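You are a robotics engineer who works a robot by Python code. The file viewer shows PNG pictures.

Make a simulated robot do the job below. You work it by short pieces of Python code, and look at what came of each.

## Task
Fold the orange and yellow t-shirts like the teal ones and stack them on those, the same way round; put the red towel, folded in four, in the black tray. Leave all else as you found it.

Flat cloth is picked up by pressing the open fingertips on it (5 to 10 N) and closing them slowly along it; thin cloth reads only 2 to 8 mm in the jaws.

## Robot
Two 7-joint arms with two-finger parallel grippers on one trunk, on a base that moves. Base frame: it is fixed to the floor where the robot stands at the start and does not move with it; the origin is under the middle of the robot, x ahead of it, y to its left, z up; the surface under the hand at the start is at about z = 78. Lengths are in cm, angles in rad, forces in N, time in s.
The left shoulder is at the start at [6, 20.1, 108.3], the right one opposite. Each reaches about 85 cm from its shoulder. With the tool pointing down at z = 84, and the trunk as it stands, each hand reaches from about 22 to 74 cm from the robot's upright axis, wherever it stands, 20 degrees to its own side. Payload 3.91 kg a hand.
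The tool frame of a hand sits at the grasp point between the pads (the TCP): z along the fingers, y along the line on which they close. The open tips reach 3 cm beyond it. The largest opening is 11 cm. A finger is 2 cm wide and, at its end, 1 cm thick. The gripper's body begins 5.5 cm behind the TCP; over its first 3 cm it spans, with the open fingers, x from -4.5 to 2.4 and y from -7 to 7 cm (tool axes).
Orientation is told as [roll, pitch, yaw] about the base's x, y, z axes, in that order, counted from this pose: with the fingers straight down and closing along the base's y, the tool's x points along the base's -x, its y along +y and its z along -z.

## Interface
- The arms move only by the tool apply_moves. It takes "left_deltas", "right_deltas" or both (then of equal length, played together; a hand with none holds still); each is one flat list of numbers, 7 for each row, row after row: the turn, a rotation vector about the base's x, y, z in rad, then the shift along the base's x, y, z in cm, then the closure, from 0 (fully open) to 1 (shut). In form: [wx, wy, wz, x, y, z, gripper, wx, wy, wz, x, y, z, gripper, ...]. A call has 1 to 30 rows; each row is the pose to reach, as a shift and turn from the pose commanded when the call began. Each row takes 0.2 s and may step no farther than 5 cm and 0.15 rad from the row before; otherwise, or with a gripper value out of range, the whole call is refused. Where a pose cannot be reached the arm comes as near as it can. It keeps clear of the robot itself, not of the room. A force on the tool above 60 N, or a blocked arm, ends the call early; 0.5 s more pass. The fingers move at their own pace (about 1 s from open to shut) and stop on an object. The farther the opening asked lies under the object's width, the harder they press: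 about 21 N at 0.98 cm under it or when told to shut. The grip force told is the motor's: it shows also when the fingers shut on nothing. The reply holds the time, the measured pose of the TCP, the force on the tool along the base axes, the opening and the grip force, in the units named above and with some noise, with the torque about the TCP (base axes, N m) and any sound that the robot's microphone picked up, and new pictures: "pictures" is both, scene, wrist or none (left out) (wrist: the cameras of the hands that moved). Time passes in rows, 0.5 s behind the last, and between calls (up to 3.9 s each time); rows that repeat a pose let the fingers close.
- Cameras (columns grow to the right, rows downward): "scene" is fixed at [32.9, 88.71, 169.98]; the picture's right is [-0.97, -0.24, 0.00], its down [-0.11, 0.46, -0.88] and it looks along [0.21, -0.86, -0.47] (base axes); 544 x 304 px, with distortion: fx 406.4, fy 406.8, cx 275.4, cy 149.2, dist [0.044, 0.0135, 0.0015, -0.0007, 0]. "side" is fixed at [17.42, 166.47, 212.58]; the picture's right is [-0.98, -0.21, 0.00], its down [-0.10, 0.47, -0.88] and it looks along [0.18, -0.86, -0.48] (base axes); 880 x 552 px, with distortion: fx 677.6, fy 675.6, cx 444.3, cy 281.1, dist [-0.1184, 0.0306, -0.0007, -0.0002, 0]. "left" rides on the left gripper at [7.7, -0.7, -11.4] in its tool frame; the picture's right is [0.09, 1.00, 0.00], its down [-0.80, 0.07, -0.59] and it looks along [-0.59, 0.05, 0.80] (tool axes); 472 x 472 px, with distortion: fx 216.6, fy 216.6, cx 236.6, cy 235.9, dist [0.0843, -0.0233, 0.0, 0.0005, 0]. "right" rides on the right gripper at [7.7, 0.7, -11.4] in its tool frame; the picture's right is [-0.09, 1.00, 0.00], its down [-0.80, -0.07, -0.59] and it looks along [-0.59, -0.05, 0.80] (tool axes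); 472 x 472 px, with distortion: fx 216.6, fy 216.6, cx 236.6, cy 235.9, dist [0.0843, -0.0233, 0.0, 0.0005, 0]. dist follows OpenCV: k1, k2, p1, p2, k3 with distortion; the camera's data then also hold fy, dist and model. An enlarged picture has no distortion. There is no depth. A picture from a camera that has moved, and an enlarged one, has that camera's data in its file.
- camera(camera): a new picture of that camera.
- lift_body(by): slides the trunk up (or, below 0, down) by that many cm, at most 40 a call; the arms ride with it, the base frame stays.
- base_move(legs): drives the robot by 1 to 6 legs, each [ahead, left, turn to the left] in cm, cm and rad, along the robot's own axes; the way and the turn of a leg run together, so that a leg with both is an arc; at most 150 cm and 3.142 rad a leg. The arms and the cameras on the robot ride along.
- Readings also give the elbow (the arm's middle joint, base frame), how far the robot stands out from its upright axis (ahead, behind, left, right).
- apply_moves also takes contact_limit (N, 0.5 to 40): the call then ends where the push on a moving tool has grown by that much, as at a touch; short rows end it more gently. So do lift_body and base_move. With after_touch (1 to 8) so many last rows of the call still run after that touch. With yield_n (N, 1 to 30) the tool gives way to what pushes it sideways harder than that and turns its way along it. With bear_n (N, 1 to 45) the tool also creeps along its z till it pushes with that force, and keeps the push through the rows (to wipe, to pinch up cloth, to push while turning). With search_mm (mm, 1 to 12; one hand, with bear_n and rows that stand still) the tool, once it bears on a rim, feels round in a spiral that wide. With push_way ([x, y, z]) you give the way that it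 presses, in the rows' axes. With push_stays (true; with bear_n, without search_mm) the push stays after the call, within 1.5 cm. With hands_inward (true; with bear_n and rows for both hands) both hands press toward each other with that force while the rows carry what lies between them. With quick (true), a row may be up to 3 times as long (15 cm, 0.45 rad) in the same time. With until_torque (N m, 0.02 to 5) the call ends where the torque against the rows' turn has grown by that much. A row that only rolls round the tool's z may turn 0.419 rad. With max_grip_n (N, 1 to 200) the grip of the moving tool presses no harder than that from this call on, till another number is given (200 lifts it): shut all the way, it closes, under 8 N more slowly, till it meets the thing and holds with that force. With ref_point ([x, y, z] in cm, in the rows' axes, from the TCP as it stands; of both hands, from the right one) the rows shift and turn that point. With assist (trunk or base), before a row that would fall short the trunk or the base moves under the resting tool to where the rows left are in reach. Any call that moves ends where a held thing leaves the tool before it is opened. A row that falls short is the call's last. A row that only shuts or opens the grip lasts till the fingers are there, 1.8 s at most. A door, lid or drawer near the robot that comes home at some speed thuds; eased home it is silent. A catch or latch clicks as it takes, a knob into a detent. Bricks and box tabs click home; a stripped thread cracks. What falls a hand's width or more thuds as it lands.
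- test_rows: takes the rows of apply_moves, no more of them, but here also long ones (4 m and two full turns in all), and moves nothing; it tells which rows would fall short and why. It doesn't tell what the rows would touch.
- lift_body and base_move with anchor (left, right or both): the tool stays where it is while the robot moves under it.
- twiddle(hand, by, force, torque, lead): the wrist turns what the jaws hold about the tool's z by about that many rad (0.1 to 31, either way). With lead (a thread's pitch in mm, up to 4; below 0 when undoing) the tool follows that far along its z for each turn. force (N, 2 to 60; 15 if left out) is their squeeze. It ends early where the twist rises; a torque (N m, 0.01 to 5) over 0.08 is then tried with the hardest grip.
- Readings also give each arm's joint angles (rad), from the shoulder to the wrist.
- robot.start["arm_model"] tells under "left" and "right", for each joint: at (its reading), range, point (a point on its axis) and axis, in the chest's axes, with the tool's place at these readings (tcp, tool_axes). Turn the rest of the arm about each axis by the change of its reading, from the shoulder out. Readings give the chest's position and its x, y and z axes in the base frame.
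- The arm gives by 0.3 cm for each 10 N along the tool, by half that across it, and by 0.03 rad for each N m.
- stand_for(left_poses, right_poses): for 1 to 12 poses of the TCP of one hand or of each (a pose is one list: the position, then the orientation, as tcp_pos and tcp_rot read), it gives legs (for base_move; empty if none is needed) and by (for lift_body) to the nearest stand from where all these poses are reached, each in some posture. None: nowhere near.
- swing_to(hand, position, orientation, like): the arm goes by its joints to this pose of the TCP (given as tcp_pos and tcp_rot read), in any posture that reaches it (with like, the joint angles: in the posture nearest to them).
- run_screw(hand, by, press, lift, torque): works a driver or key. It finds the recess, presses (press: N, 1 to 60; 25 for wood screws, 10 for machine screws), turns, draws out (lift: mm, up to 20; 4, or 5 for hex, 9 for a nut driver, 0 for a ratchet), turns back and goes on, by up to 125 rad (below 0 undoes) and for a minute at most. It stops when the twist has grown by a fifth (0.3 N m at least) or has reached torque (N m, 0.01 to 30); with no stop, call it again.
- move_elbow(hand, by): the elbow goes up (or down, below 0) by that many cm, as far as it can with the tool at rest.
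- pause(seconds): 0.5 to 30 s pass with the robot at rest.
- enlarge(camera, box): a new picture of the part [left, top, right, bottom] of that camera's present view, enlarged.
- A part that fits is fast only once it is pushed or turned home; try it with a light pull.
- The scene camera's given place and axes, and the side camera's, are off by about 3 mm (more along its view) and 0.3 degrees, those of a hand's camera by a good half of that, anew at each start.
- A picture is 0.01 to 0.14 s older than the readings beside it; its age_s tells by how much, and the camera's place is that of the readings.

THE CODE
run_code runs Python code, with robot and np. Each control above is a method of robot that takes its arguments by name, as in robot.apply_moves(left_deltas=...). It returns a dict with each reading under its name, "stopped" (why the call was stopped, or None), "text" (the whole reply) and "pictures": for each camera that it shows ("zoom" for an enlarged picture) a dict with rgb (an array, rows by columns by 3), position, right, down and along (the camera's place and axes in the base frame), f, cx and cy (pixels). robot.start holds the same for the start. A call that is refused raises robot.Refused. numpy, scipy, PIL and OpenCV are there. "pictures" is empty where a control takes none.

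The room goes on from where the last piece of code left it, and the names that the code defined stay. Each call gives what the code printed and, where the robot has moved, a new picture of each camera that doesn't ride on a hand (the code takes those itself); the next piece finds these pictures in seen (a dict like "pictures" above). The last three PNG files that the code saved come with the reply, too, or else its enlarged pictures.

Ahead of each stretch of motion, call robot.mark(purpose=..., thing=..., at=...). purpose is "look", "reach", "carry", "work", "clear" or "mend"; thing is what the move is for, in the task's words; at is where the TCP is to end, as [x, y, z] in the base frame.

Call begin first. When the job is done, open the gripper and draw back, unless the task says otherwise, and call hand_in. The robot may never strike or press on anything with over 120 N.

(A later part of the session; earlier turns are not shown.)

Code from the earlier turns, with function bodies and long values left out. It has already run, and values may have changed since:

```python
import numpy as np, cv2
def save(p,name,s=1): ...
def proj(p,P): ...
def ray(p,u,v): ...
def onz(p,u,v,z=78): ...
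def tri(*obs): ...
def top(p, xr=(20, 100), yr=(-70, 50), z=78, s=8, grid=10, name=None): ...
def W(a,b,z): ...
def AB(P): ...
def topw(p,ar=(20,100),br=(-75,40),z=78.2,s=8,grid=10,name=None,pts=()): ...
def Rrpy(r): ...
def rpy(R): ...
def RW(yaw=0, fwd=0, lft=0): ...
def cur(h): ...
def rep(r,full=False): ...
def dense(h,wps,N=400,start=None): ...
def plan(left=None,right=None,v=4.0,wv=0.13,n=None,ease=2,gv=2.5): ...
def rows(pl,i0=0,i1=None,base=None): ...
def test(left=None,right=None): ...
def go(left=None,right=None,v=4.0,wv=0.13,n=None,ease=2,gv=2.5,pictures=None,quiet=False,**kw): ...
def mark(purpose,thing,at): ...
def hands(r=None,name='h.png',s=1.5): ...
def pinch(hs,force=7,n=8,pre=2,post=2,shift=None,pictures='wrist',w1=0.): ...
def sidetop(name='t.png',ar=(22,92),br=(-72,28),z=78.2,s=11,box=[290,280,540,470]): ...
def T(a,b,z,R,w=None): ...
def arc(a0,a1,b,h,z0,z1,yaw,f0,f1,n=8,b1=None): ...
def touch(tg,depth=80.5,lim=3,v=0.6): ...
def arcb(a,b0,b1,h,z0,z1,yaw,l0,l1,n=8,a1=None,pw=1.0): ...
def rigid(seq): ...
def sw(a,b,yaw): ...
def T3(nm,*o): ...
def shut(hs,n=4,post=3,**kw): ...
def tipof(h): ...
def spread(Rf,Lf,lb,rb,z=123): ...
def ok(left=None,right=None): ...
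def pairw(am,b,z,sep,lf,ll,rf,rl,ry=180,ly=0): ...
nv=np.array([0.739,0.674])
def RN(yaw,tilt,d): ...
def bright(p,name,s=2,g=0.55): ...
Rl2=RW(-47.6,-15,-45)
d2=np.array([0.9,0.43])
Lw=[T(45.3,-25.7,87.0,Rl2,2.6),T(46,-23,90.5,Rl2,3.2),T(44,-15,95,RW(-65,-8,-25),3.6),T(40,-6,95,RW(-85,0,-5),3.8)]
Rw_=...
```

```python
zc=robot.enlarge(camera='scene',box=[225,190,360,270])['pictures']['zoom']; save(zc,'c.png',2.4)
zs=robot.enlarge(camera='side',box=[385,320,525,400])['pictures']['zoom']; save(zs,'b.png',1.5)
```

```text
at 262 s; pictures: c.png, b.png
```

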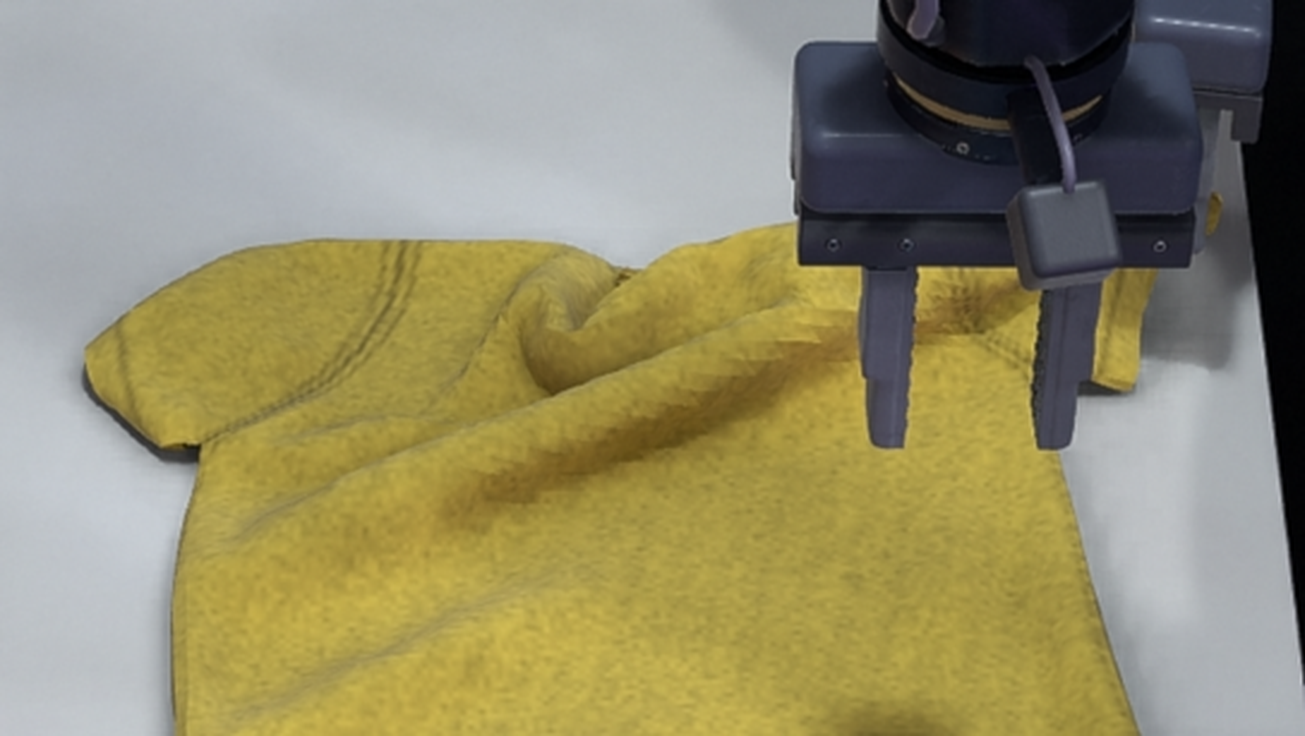

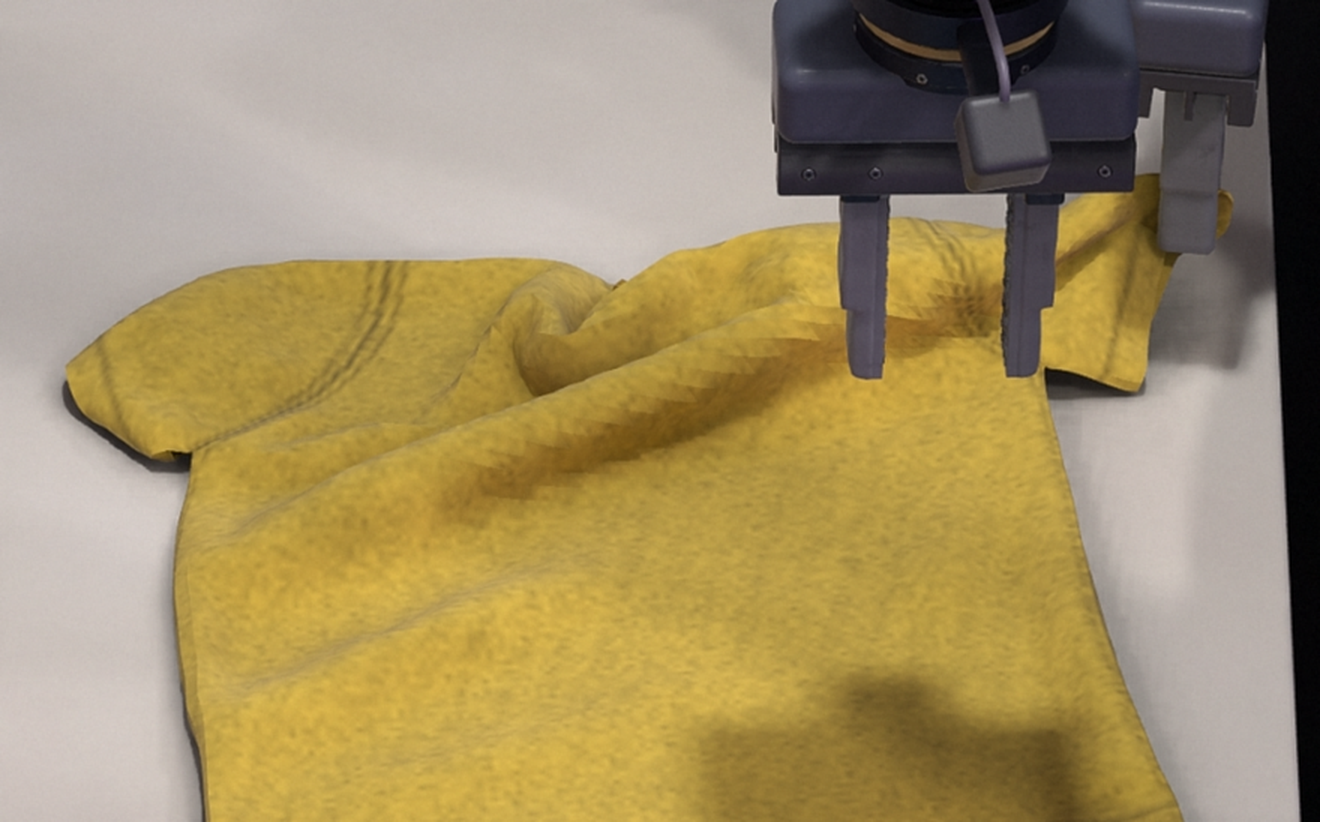

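```python
Rl3=RW(0,15,-12)
Lw=[T(49,-24,94,RW(-40,8,-8),3.8),T(55,-37.5,86,Rl3,3.8)]
mark('reach','yellow t-shirt collar',Lw[-1][0])
if ok(Lw):
    r=go(left=Lw,v=4.2,wv=0.14)
l,rr=hands()
zl=robot.enlarge(camera='left',box=[190,40,410,260])['pictures']['zoom']; save(zl,'a.png',2)
topw(l,ar=(28,70),br=(-52,-15),z=79,s=22,grid=5,name='t.png');
```

```text
rows 13
t=265.5 stopped=None
  left ab [ 54.29 -36.87  88.89] rot [-0.22 -0.26  0.16] F [ 0.2 -0.1  0. ] w 3.81 gf 0.1 q [-1.07  1.45 -0.54  0.95  0.36  0.76  0.7 ] el [ 29.3 -10.7 122.5]
  right ab [ 31.11 -34.23  84.36] rot [-0.   -0.    0.04] F [ 1.   0.1 -0.2] w 0.45 gf 5.3 q [ 1.27  0.95  1.12  2.51  1.46 -1.14 -1.89] el [ 27.5  -56.7  118.09]
  > left joints allow a turn about the tool's z of: [4.189, -2.618]
at 265 s; pictures: scene, side, h.png, a.png, t.png
```

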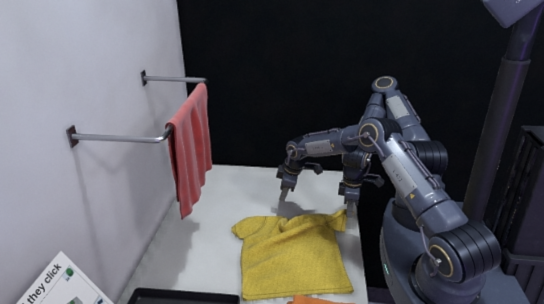

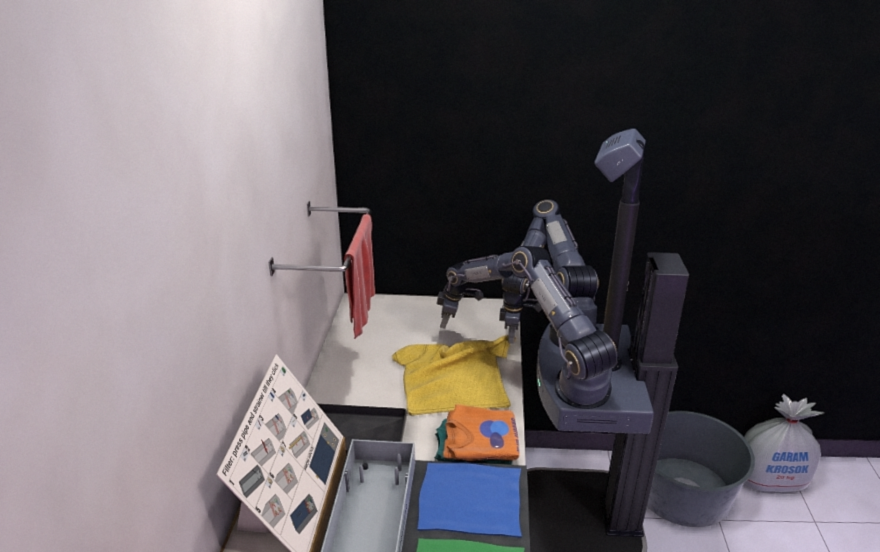

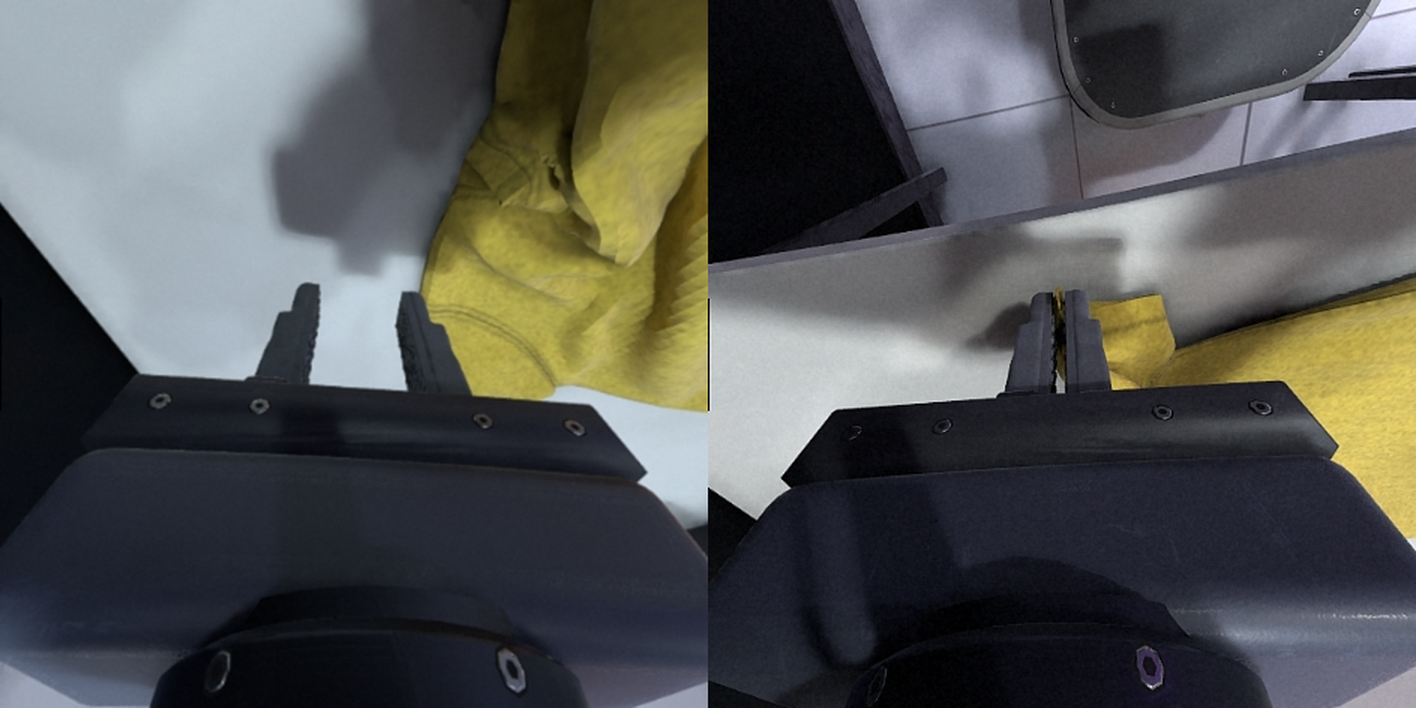

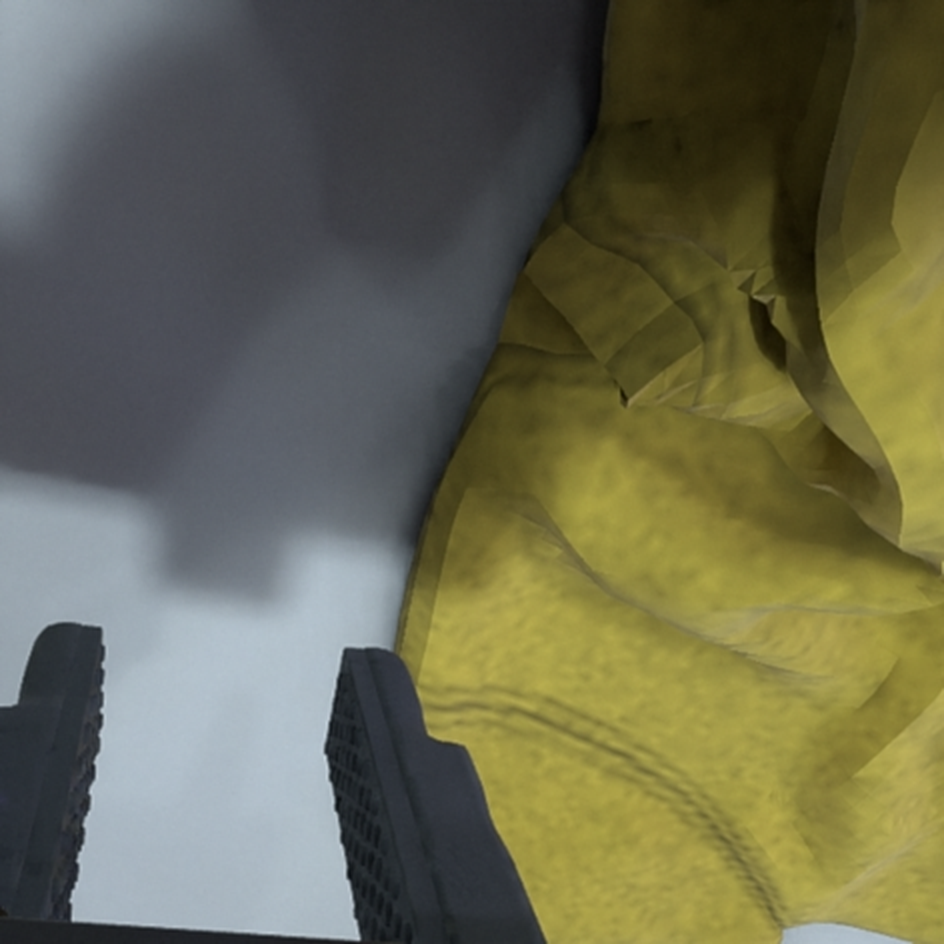

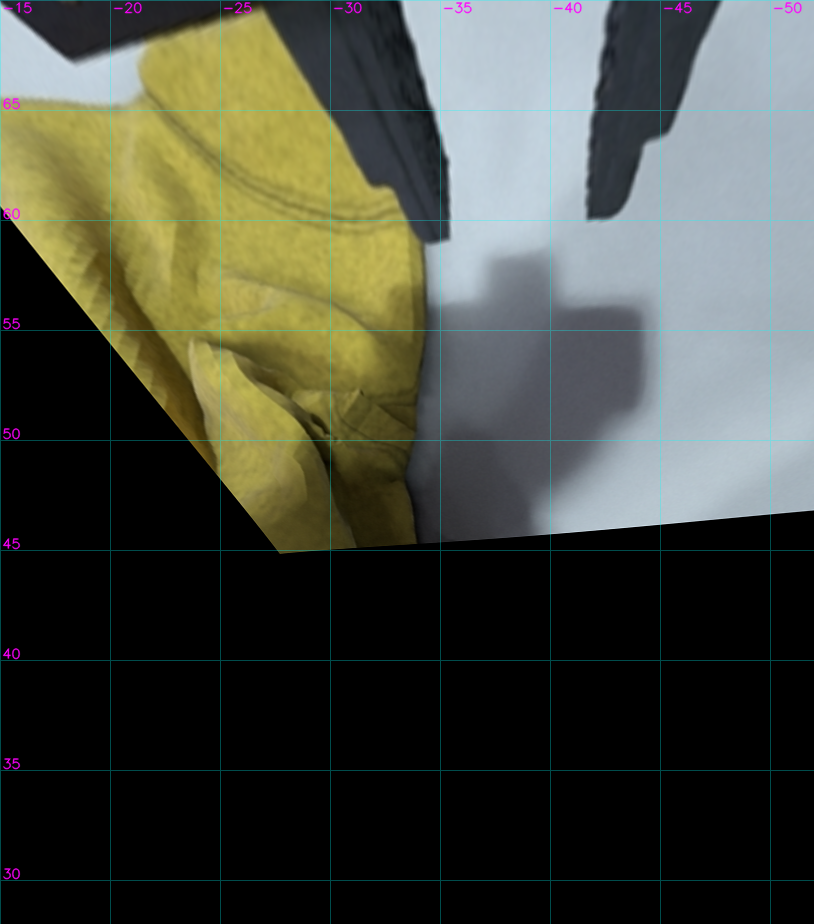

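```python
Rl3=RW(0,10,0)
Lw=[T(56.6,-32.8,83,Rl3,3.8),T(56.8,-31.9,80.6,Rl3,3.8)]
mark('reach','yellow t-shirt shoulder',W(56.3,-31.9,81.3))
if ok(Lw):
    r=go(left=Lw,v=3,quiet=True)
    p,R,w=cur('left'); ab=AB(p)
    r=touch(dict(left=(ab[0],ab[1],80.6)),lim=3,v=0.6); print(tipof('left'))
    l0=robot.camera(camera='left')['pictures']['left']
    r=pinch(['left'],force=7,n=8,pre=1,post=2,pictures=None)
l,rr=hands(); save(l0,'a.png',1.5)
```

```text
rows 5
t=268.7 stopped=stopped in row 5 (left hand): the force on the tool changed by as much as was asked; the commanded pose now lies on the row's line, as far along as the tool got
  left ab [ 56.31 -31.91  81.35] rot [ 0.   -0.17  0.13] F [0.3 0.5 1.8] w 3.81 gf 0.1 q [-0.96  1.63 -0.58  0.77  0.28  0.95  0.72] el [ 32.4 -10.7 116.3]
  right ab [ 31.11 -34.23  84.35] rot [-0.   -0.    0.04] F [ 0.9 -0.1 -0.2] w 0.45 gf 6.0 q [ 1.27  0.95  1.12  2.51  1.46 -1.14 -1.89] el [ 27.5  -56.7  118.09]
  > left joints allow a turn about the tool's z of: [4.014, -2.443]
  > stopped in row 5 (left hand): the force on the tool changed by as much as was asked; the commanded pose now lies on the row's line, as far along as the tool got
[ 56.83 -31.9   78.4 ]
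t=276.0 stopped=None
  left ab [ 56.37 -31.95  81.31] rot [-0.   -0.18  0.13] F [ 0.2 -0.1  8.4] w 0.67 gf 2.5 q [-0.96  1.63 -0.57  0.77  0.28  0.94  0.72] el [ 32.5 -10.6 116.3]
  right ab [ 31.1  -34.23  84.36] rot [-0.   -0.    0.04] F [ 0.6  0.1 -0.3] w 0.45 gf 5.8 q [ 1.27  0.95  1.12  2.5   1.46 -1.14 -1.89] el [ 27.5  -56.7  118.09]
  > left joints allow a turn about the tool's z of: [4.014, -2.443]
at 276 s; pictures: scene, side, h.png, a.png
```

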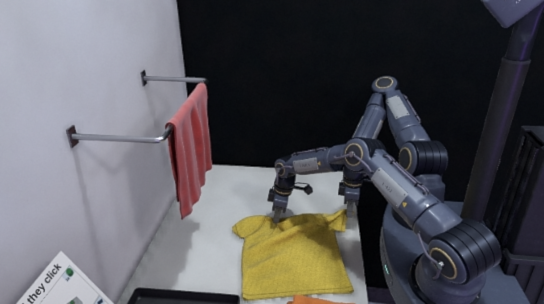

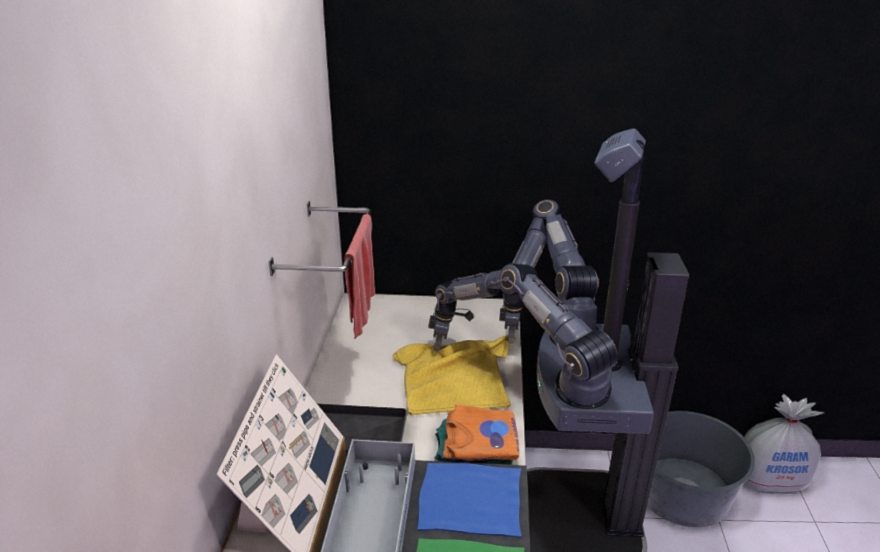

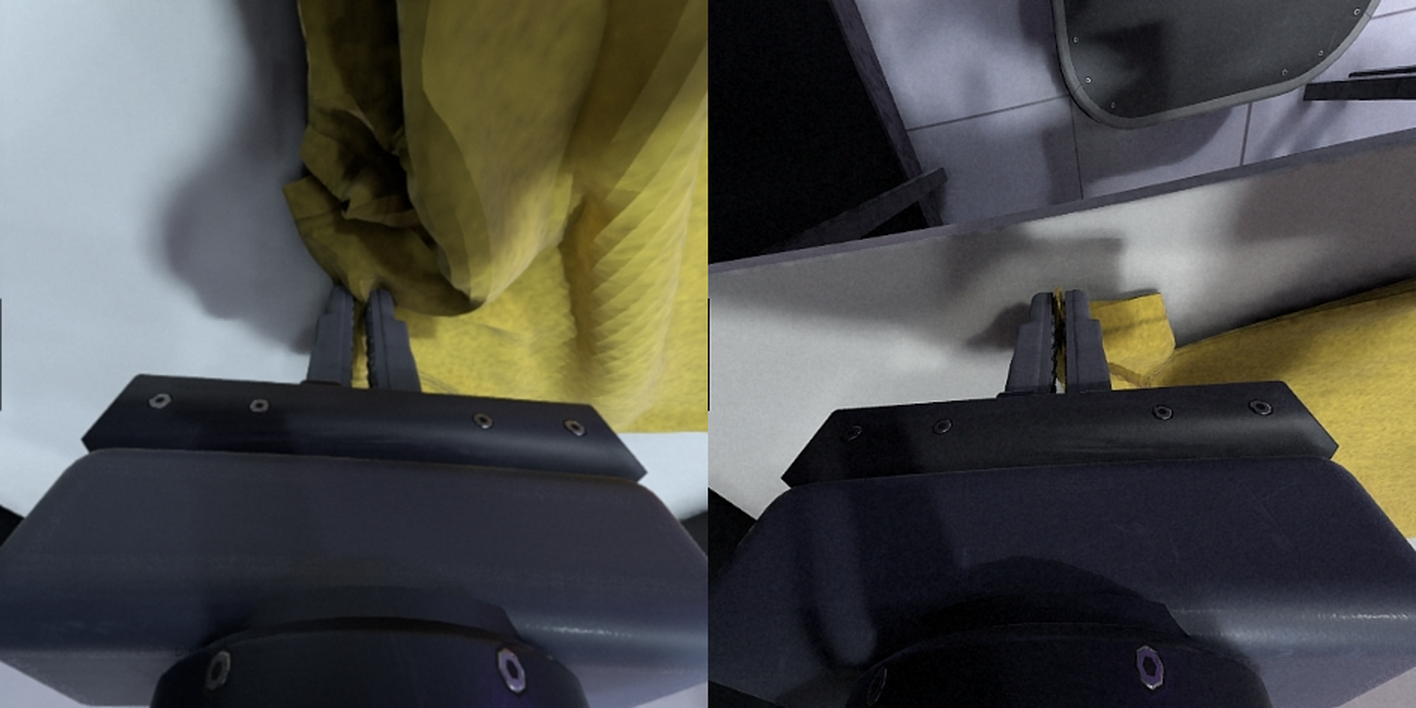

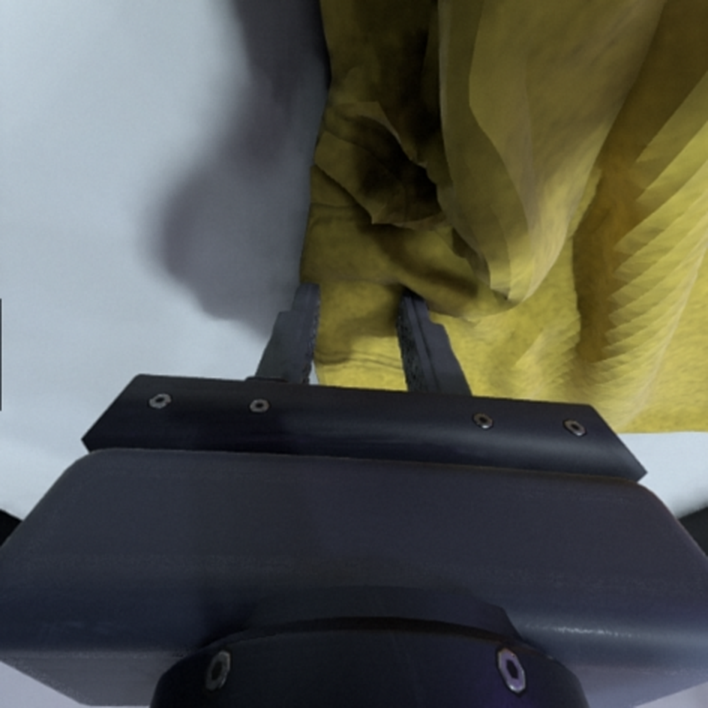

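```python
Lw=[T(57.6,-33.8,81.0,RW(5,13,-5)),T(59.5,-37.8,82,RW(15,19,-14)),T(60.5,-41,81.3,RW(22,22,-20))]
Rw_=[T(31.1,-34.3,81.3,RW(-5,0,0)),T(31.0,-35,81.2,RW(-10,0,0)),T(30.8,-36.3,80.8,RW(-15,0,0))]
mark('mend','yellow t-shirt',Lw[-1][0])
if ok(Lw,Rw_):
    r=go(left=Lw,right=Rw_,v=1.8,wv=0.1)
l,rr=hands(); p=sidetop('t.png')
```

```text
rows 9
t=278.4 stopped=None
  left ab [ 59.36 -39.91  83.52] rot [-0.47 -0.21  0.57] F [-0.1 -0.1  0. ] w 0.35 gf 21.1 q [-0.97  1.64 -0.55  0.74  0.44  0.58  1.04] el [ 32.2 -11.  115.9]
  right ab [ 30.82 -36.31  83.81] rot [ 0.    0.   -0.13] F [ 0.8 -0.1 -0.6] w 0.45 gf 6.8 q [ 1.36  0.92  1.11  2.48  1.46 -1.1  -1.82] el [ 25.1 -57.4 118.7]
  > left joints allow a turn about the tool's z of: [4.538, -2.094]
  > right joints allow a turn about the tool's z of: [4.887, -1.222]
at 278 s; pictures: scene, side, h.png, t.png
```

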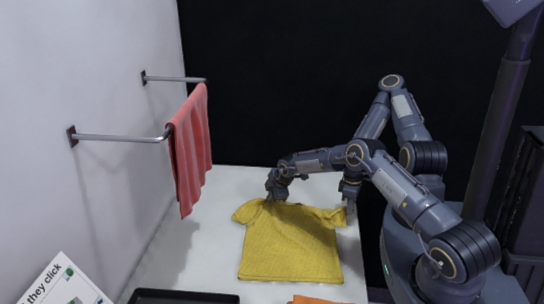

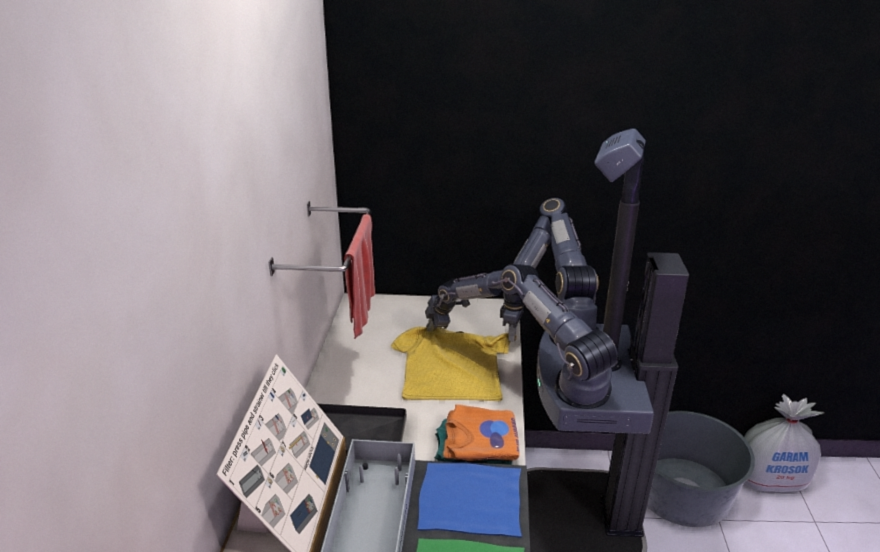

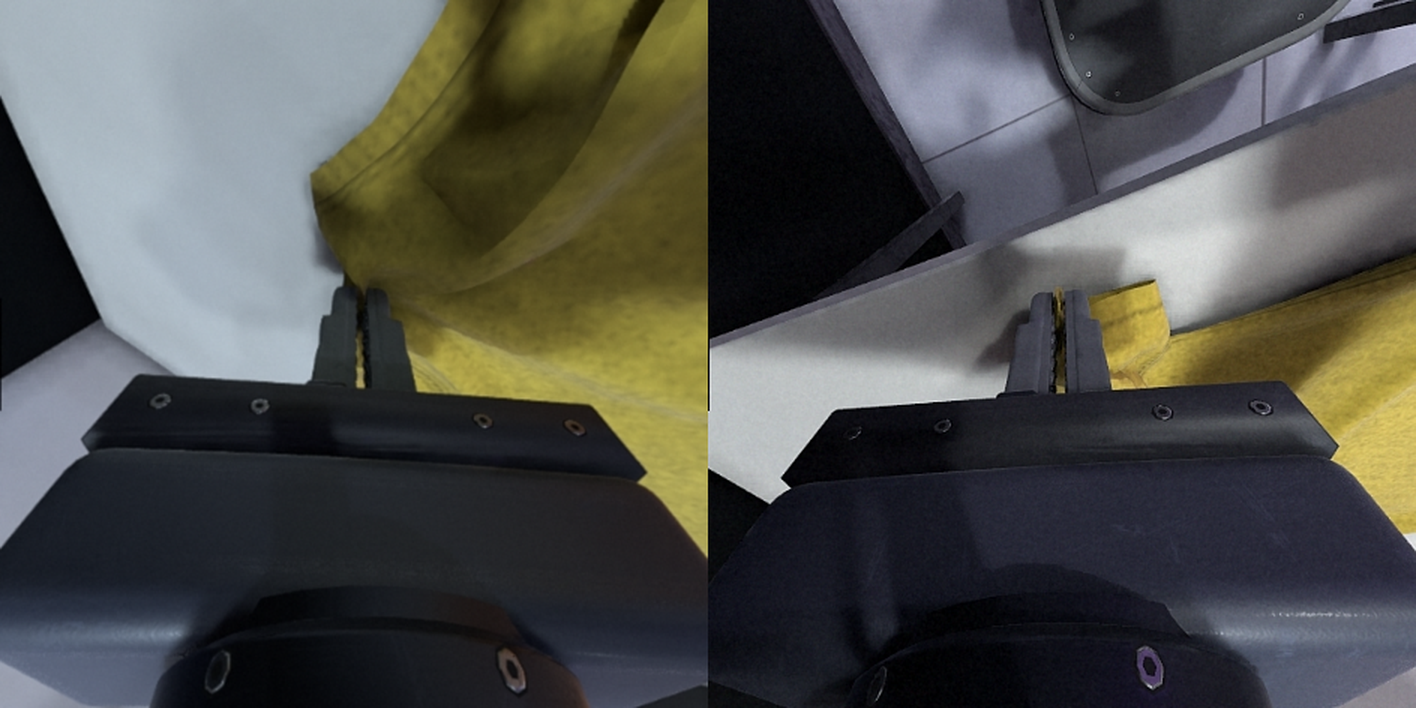

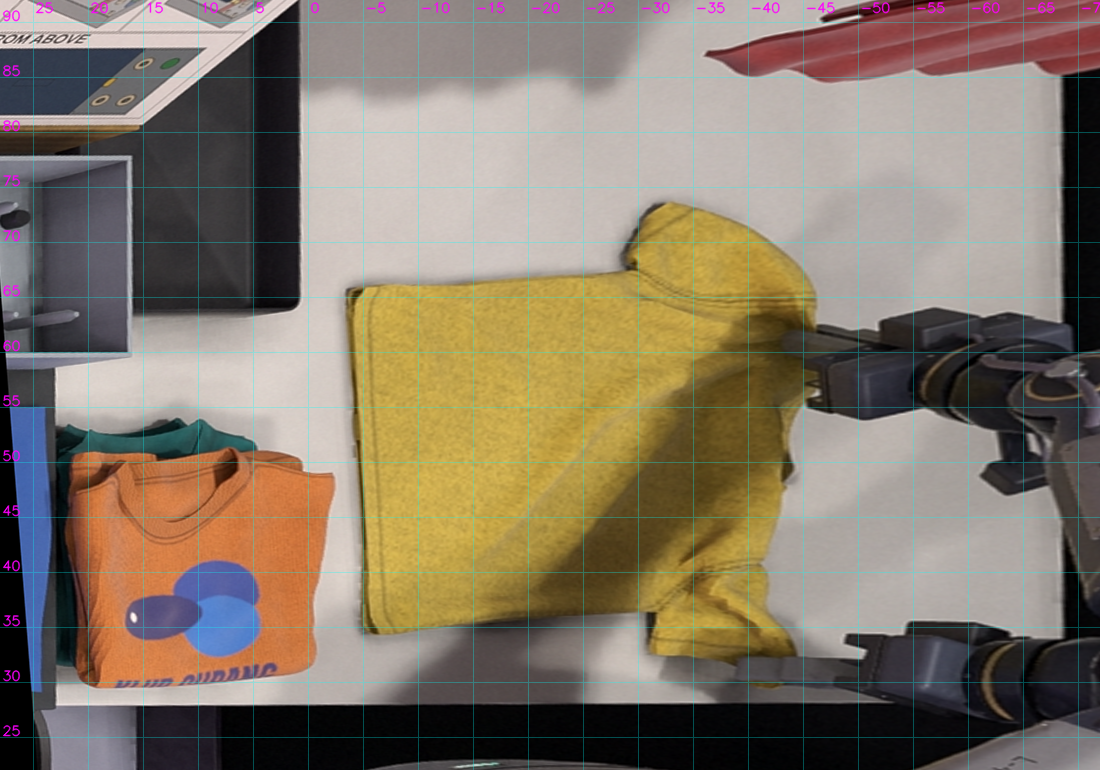

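```python
zc=robot.enlarge(camera='scene',box=[225,180,360,260])['pictures']['zoom']; save(zc,'c.png',2.4)
zs=robot.enlarge(camera='side',box=[385,305,525,385])['pictures']['zoom']; save(zs,'b.png',1.5)
```

```text
at 278 s; pictures: c.png, b.png
```

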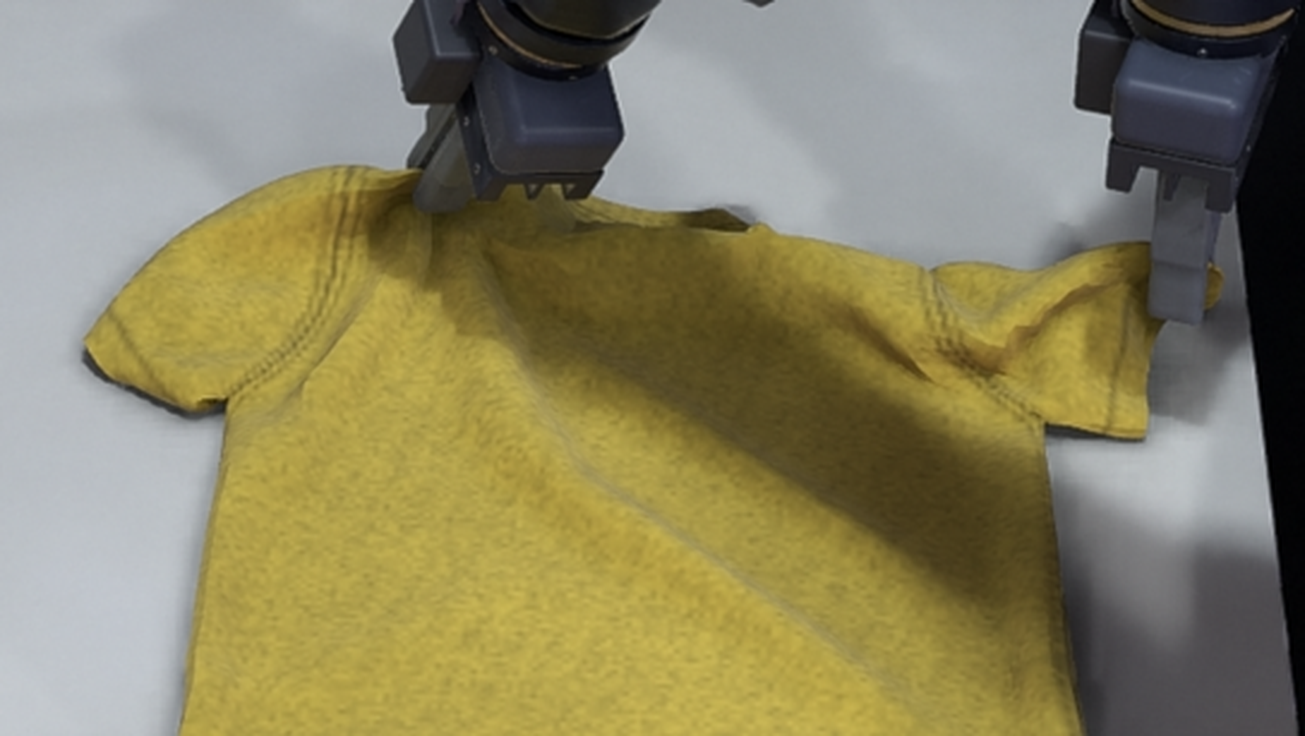

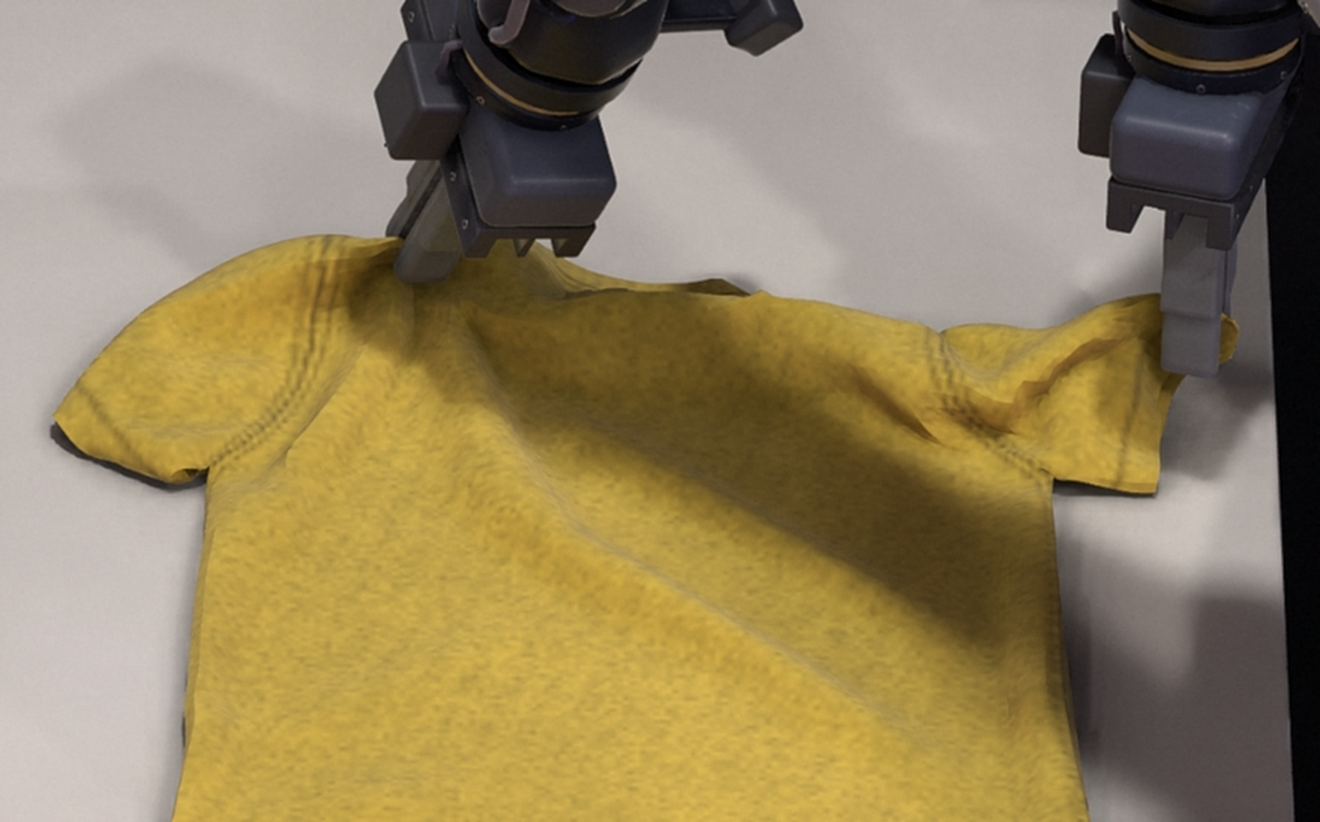

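```python
Lw=[T(61.3,-41.4,80.6,RW(22,23,-20)),T(61.6,-41.4,79.6,RW(22,23,-20))]
Rw_=[T(29.2,-36.6,80.3,RW(-18,-4,0)),T(28.7,-36.6,79.3,RW(-20,-6,0))]
mark('mend','yellow t-shirt',Lw[-1][0])
if ok(Lw,Rw_):
    r=go(left=Lw,right=Rw_,v=0.9,wv=0.1,ease=1)
l,rr=hands(); p=sidetop('t.png')
zs=robot.enlarge(camera='side',box=[385,305,525,385])['pictures']['zoom']; save(zs,'b.png',1.5)
```

```text
rows 4
t=279.7 stopped=None
  left ab [ 60.45 -40.45  82.21] rot [-0.48 -0.24  0.58] F [-0.6 -0.3  0.2] w 0.35 gf 21.2 q [-0.95  1.71 -0.59  0.64  0.43  0.59  1.09] el [ 32.7 -11.2 113.6]
  right ab [ 28.96 -36.55  82.31] rot [-0.04  0.09 -0.22] F [ 1.1 -0.2 -0.3] w 0.45 gf 6.2 q [ 1.35  0.96  1.04  2.47  1.48 -1.14 -1.76] el [ 25.7 -57.6 117.4]
  > left joints allow a turn about the tool's z of: [4.538, -2.094]
  > right joints allow a turn about the tool's z of: [4.712, -1.222]
at 280 s; pictures: scene, side, h.png, t.png, b.png
```

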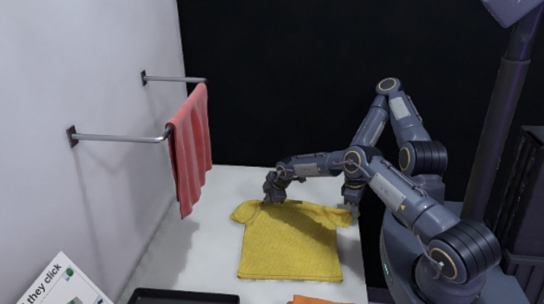

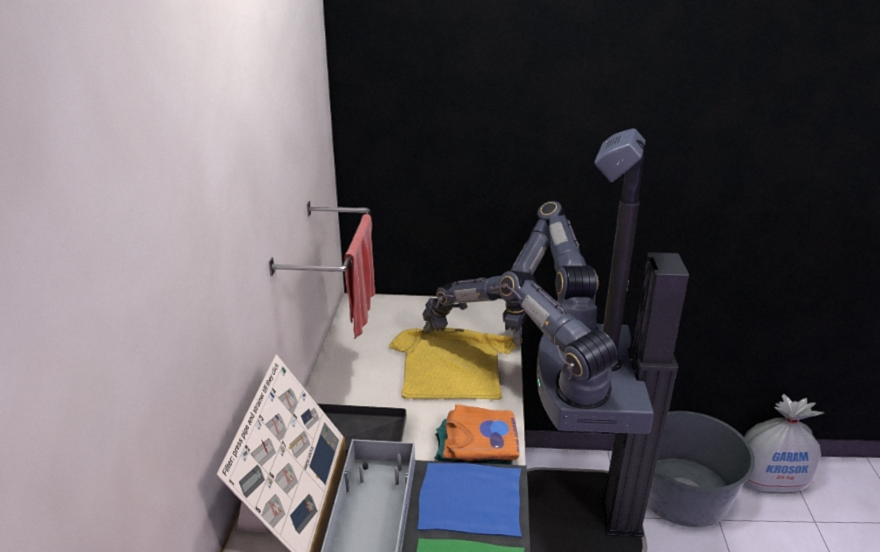

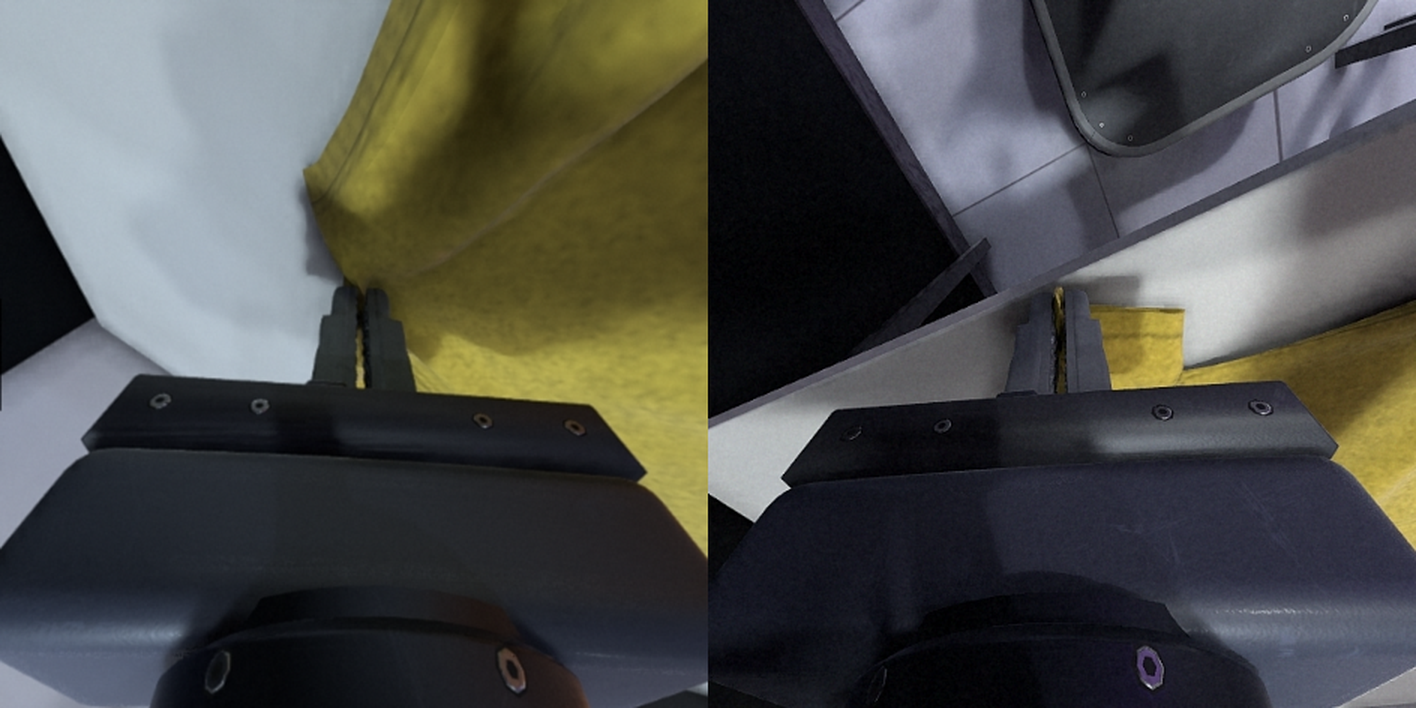

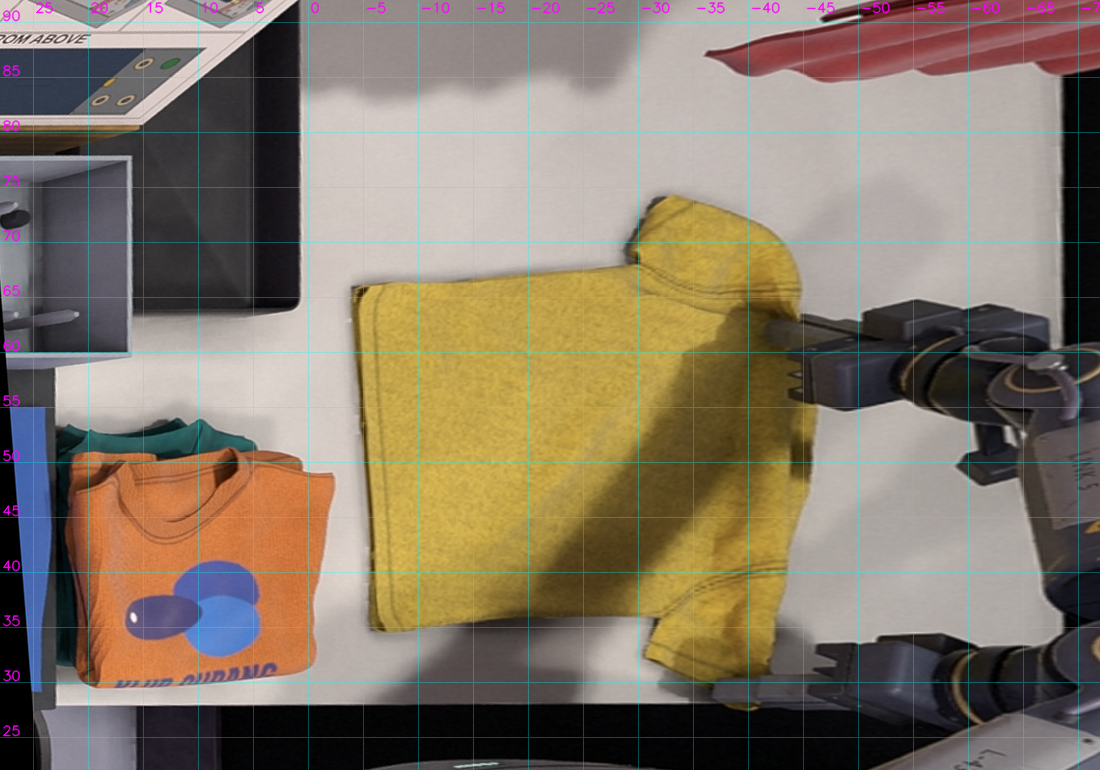

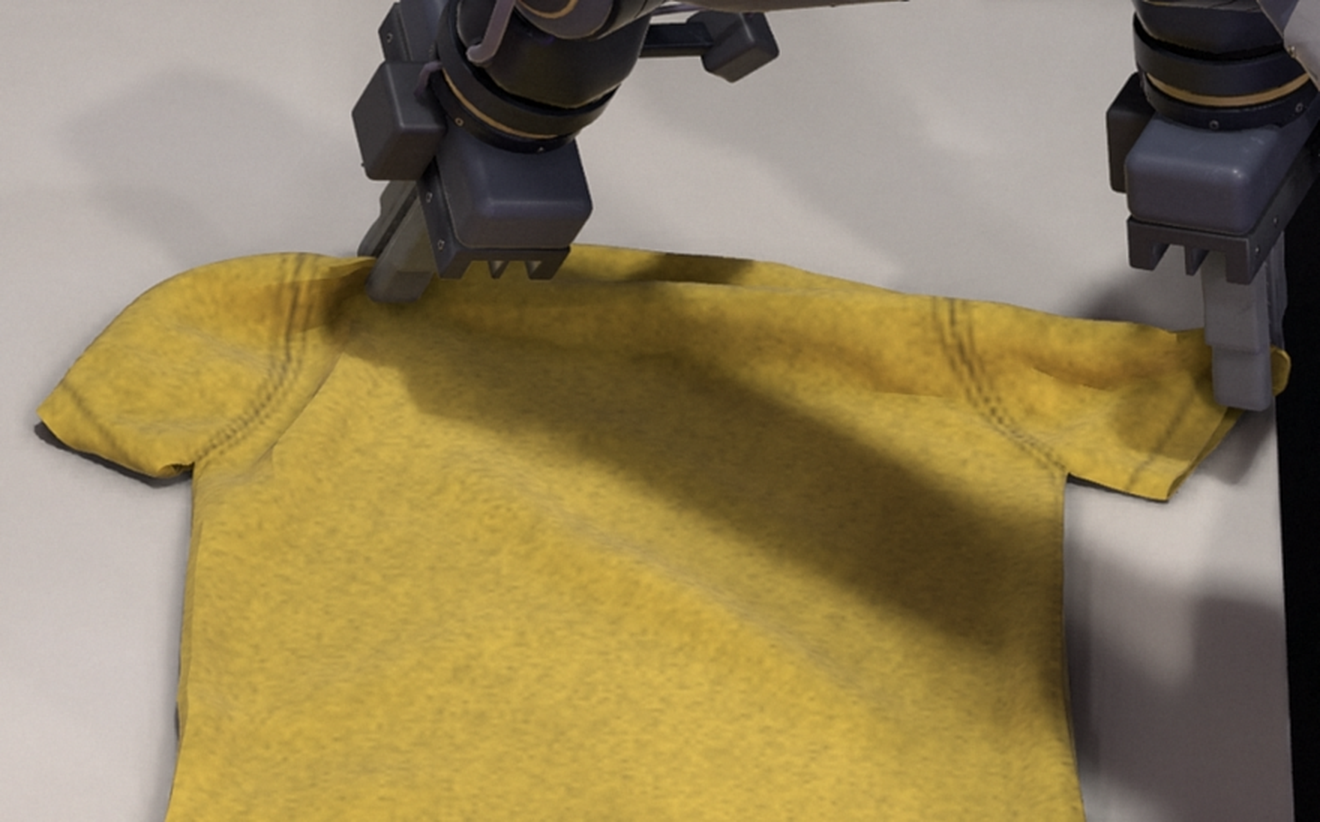

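```python
Rq=RW(22,23,-20)
Lw=[T(61.6,-41.4,79.6,Rq,2.6),T(60.8,-40.7,83.5,RW(20,22,-20),3.0),T(54,-30,90,RW(-15,12,-12),3.6),T(44,-15,90,RW(-60,4,-4),3.8),T(37.5,-8,85,RW(-87,0,0),3.8)]
Rq=RW(-20,-6,0)
Rw_=[T(28.7,-36.6,79.3,Rq,2.6),T(29,-36.6,83.2,RW(-18,-5,0),3.0),T(30.5,-36.8,85,RW(20,-2,0),3.6),T(32,-37,85,RW(58,0,0),3.8),T(32.5,-37,84.5,RW(90,0,0),3.8)]
mark('reach','yellow t-shirt',Lw[-1][0])
if ok(Lw,Rw_):
    r=go(left=Lw,right=Rw_,v=4.4,wv=0.145,gv=1.3)
l,rr=hands(); p=sidetop('t.png')
```

```text
NOT OK: right hand would fall short: row 13, 14, 15, 16, 17, 18, 19 (row 13: joint 7 at its end (1 is at the shoulder); short by 0.2 cm and 0.105 rad; another posture of the arm reaches the last pose; with assist the robot looks for a place from which the rows are in reach)
at 280 s; pictures: scene, side, h.png, t.png
```

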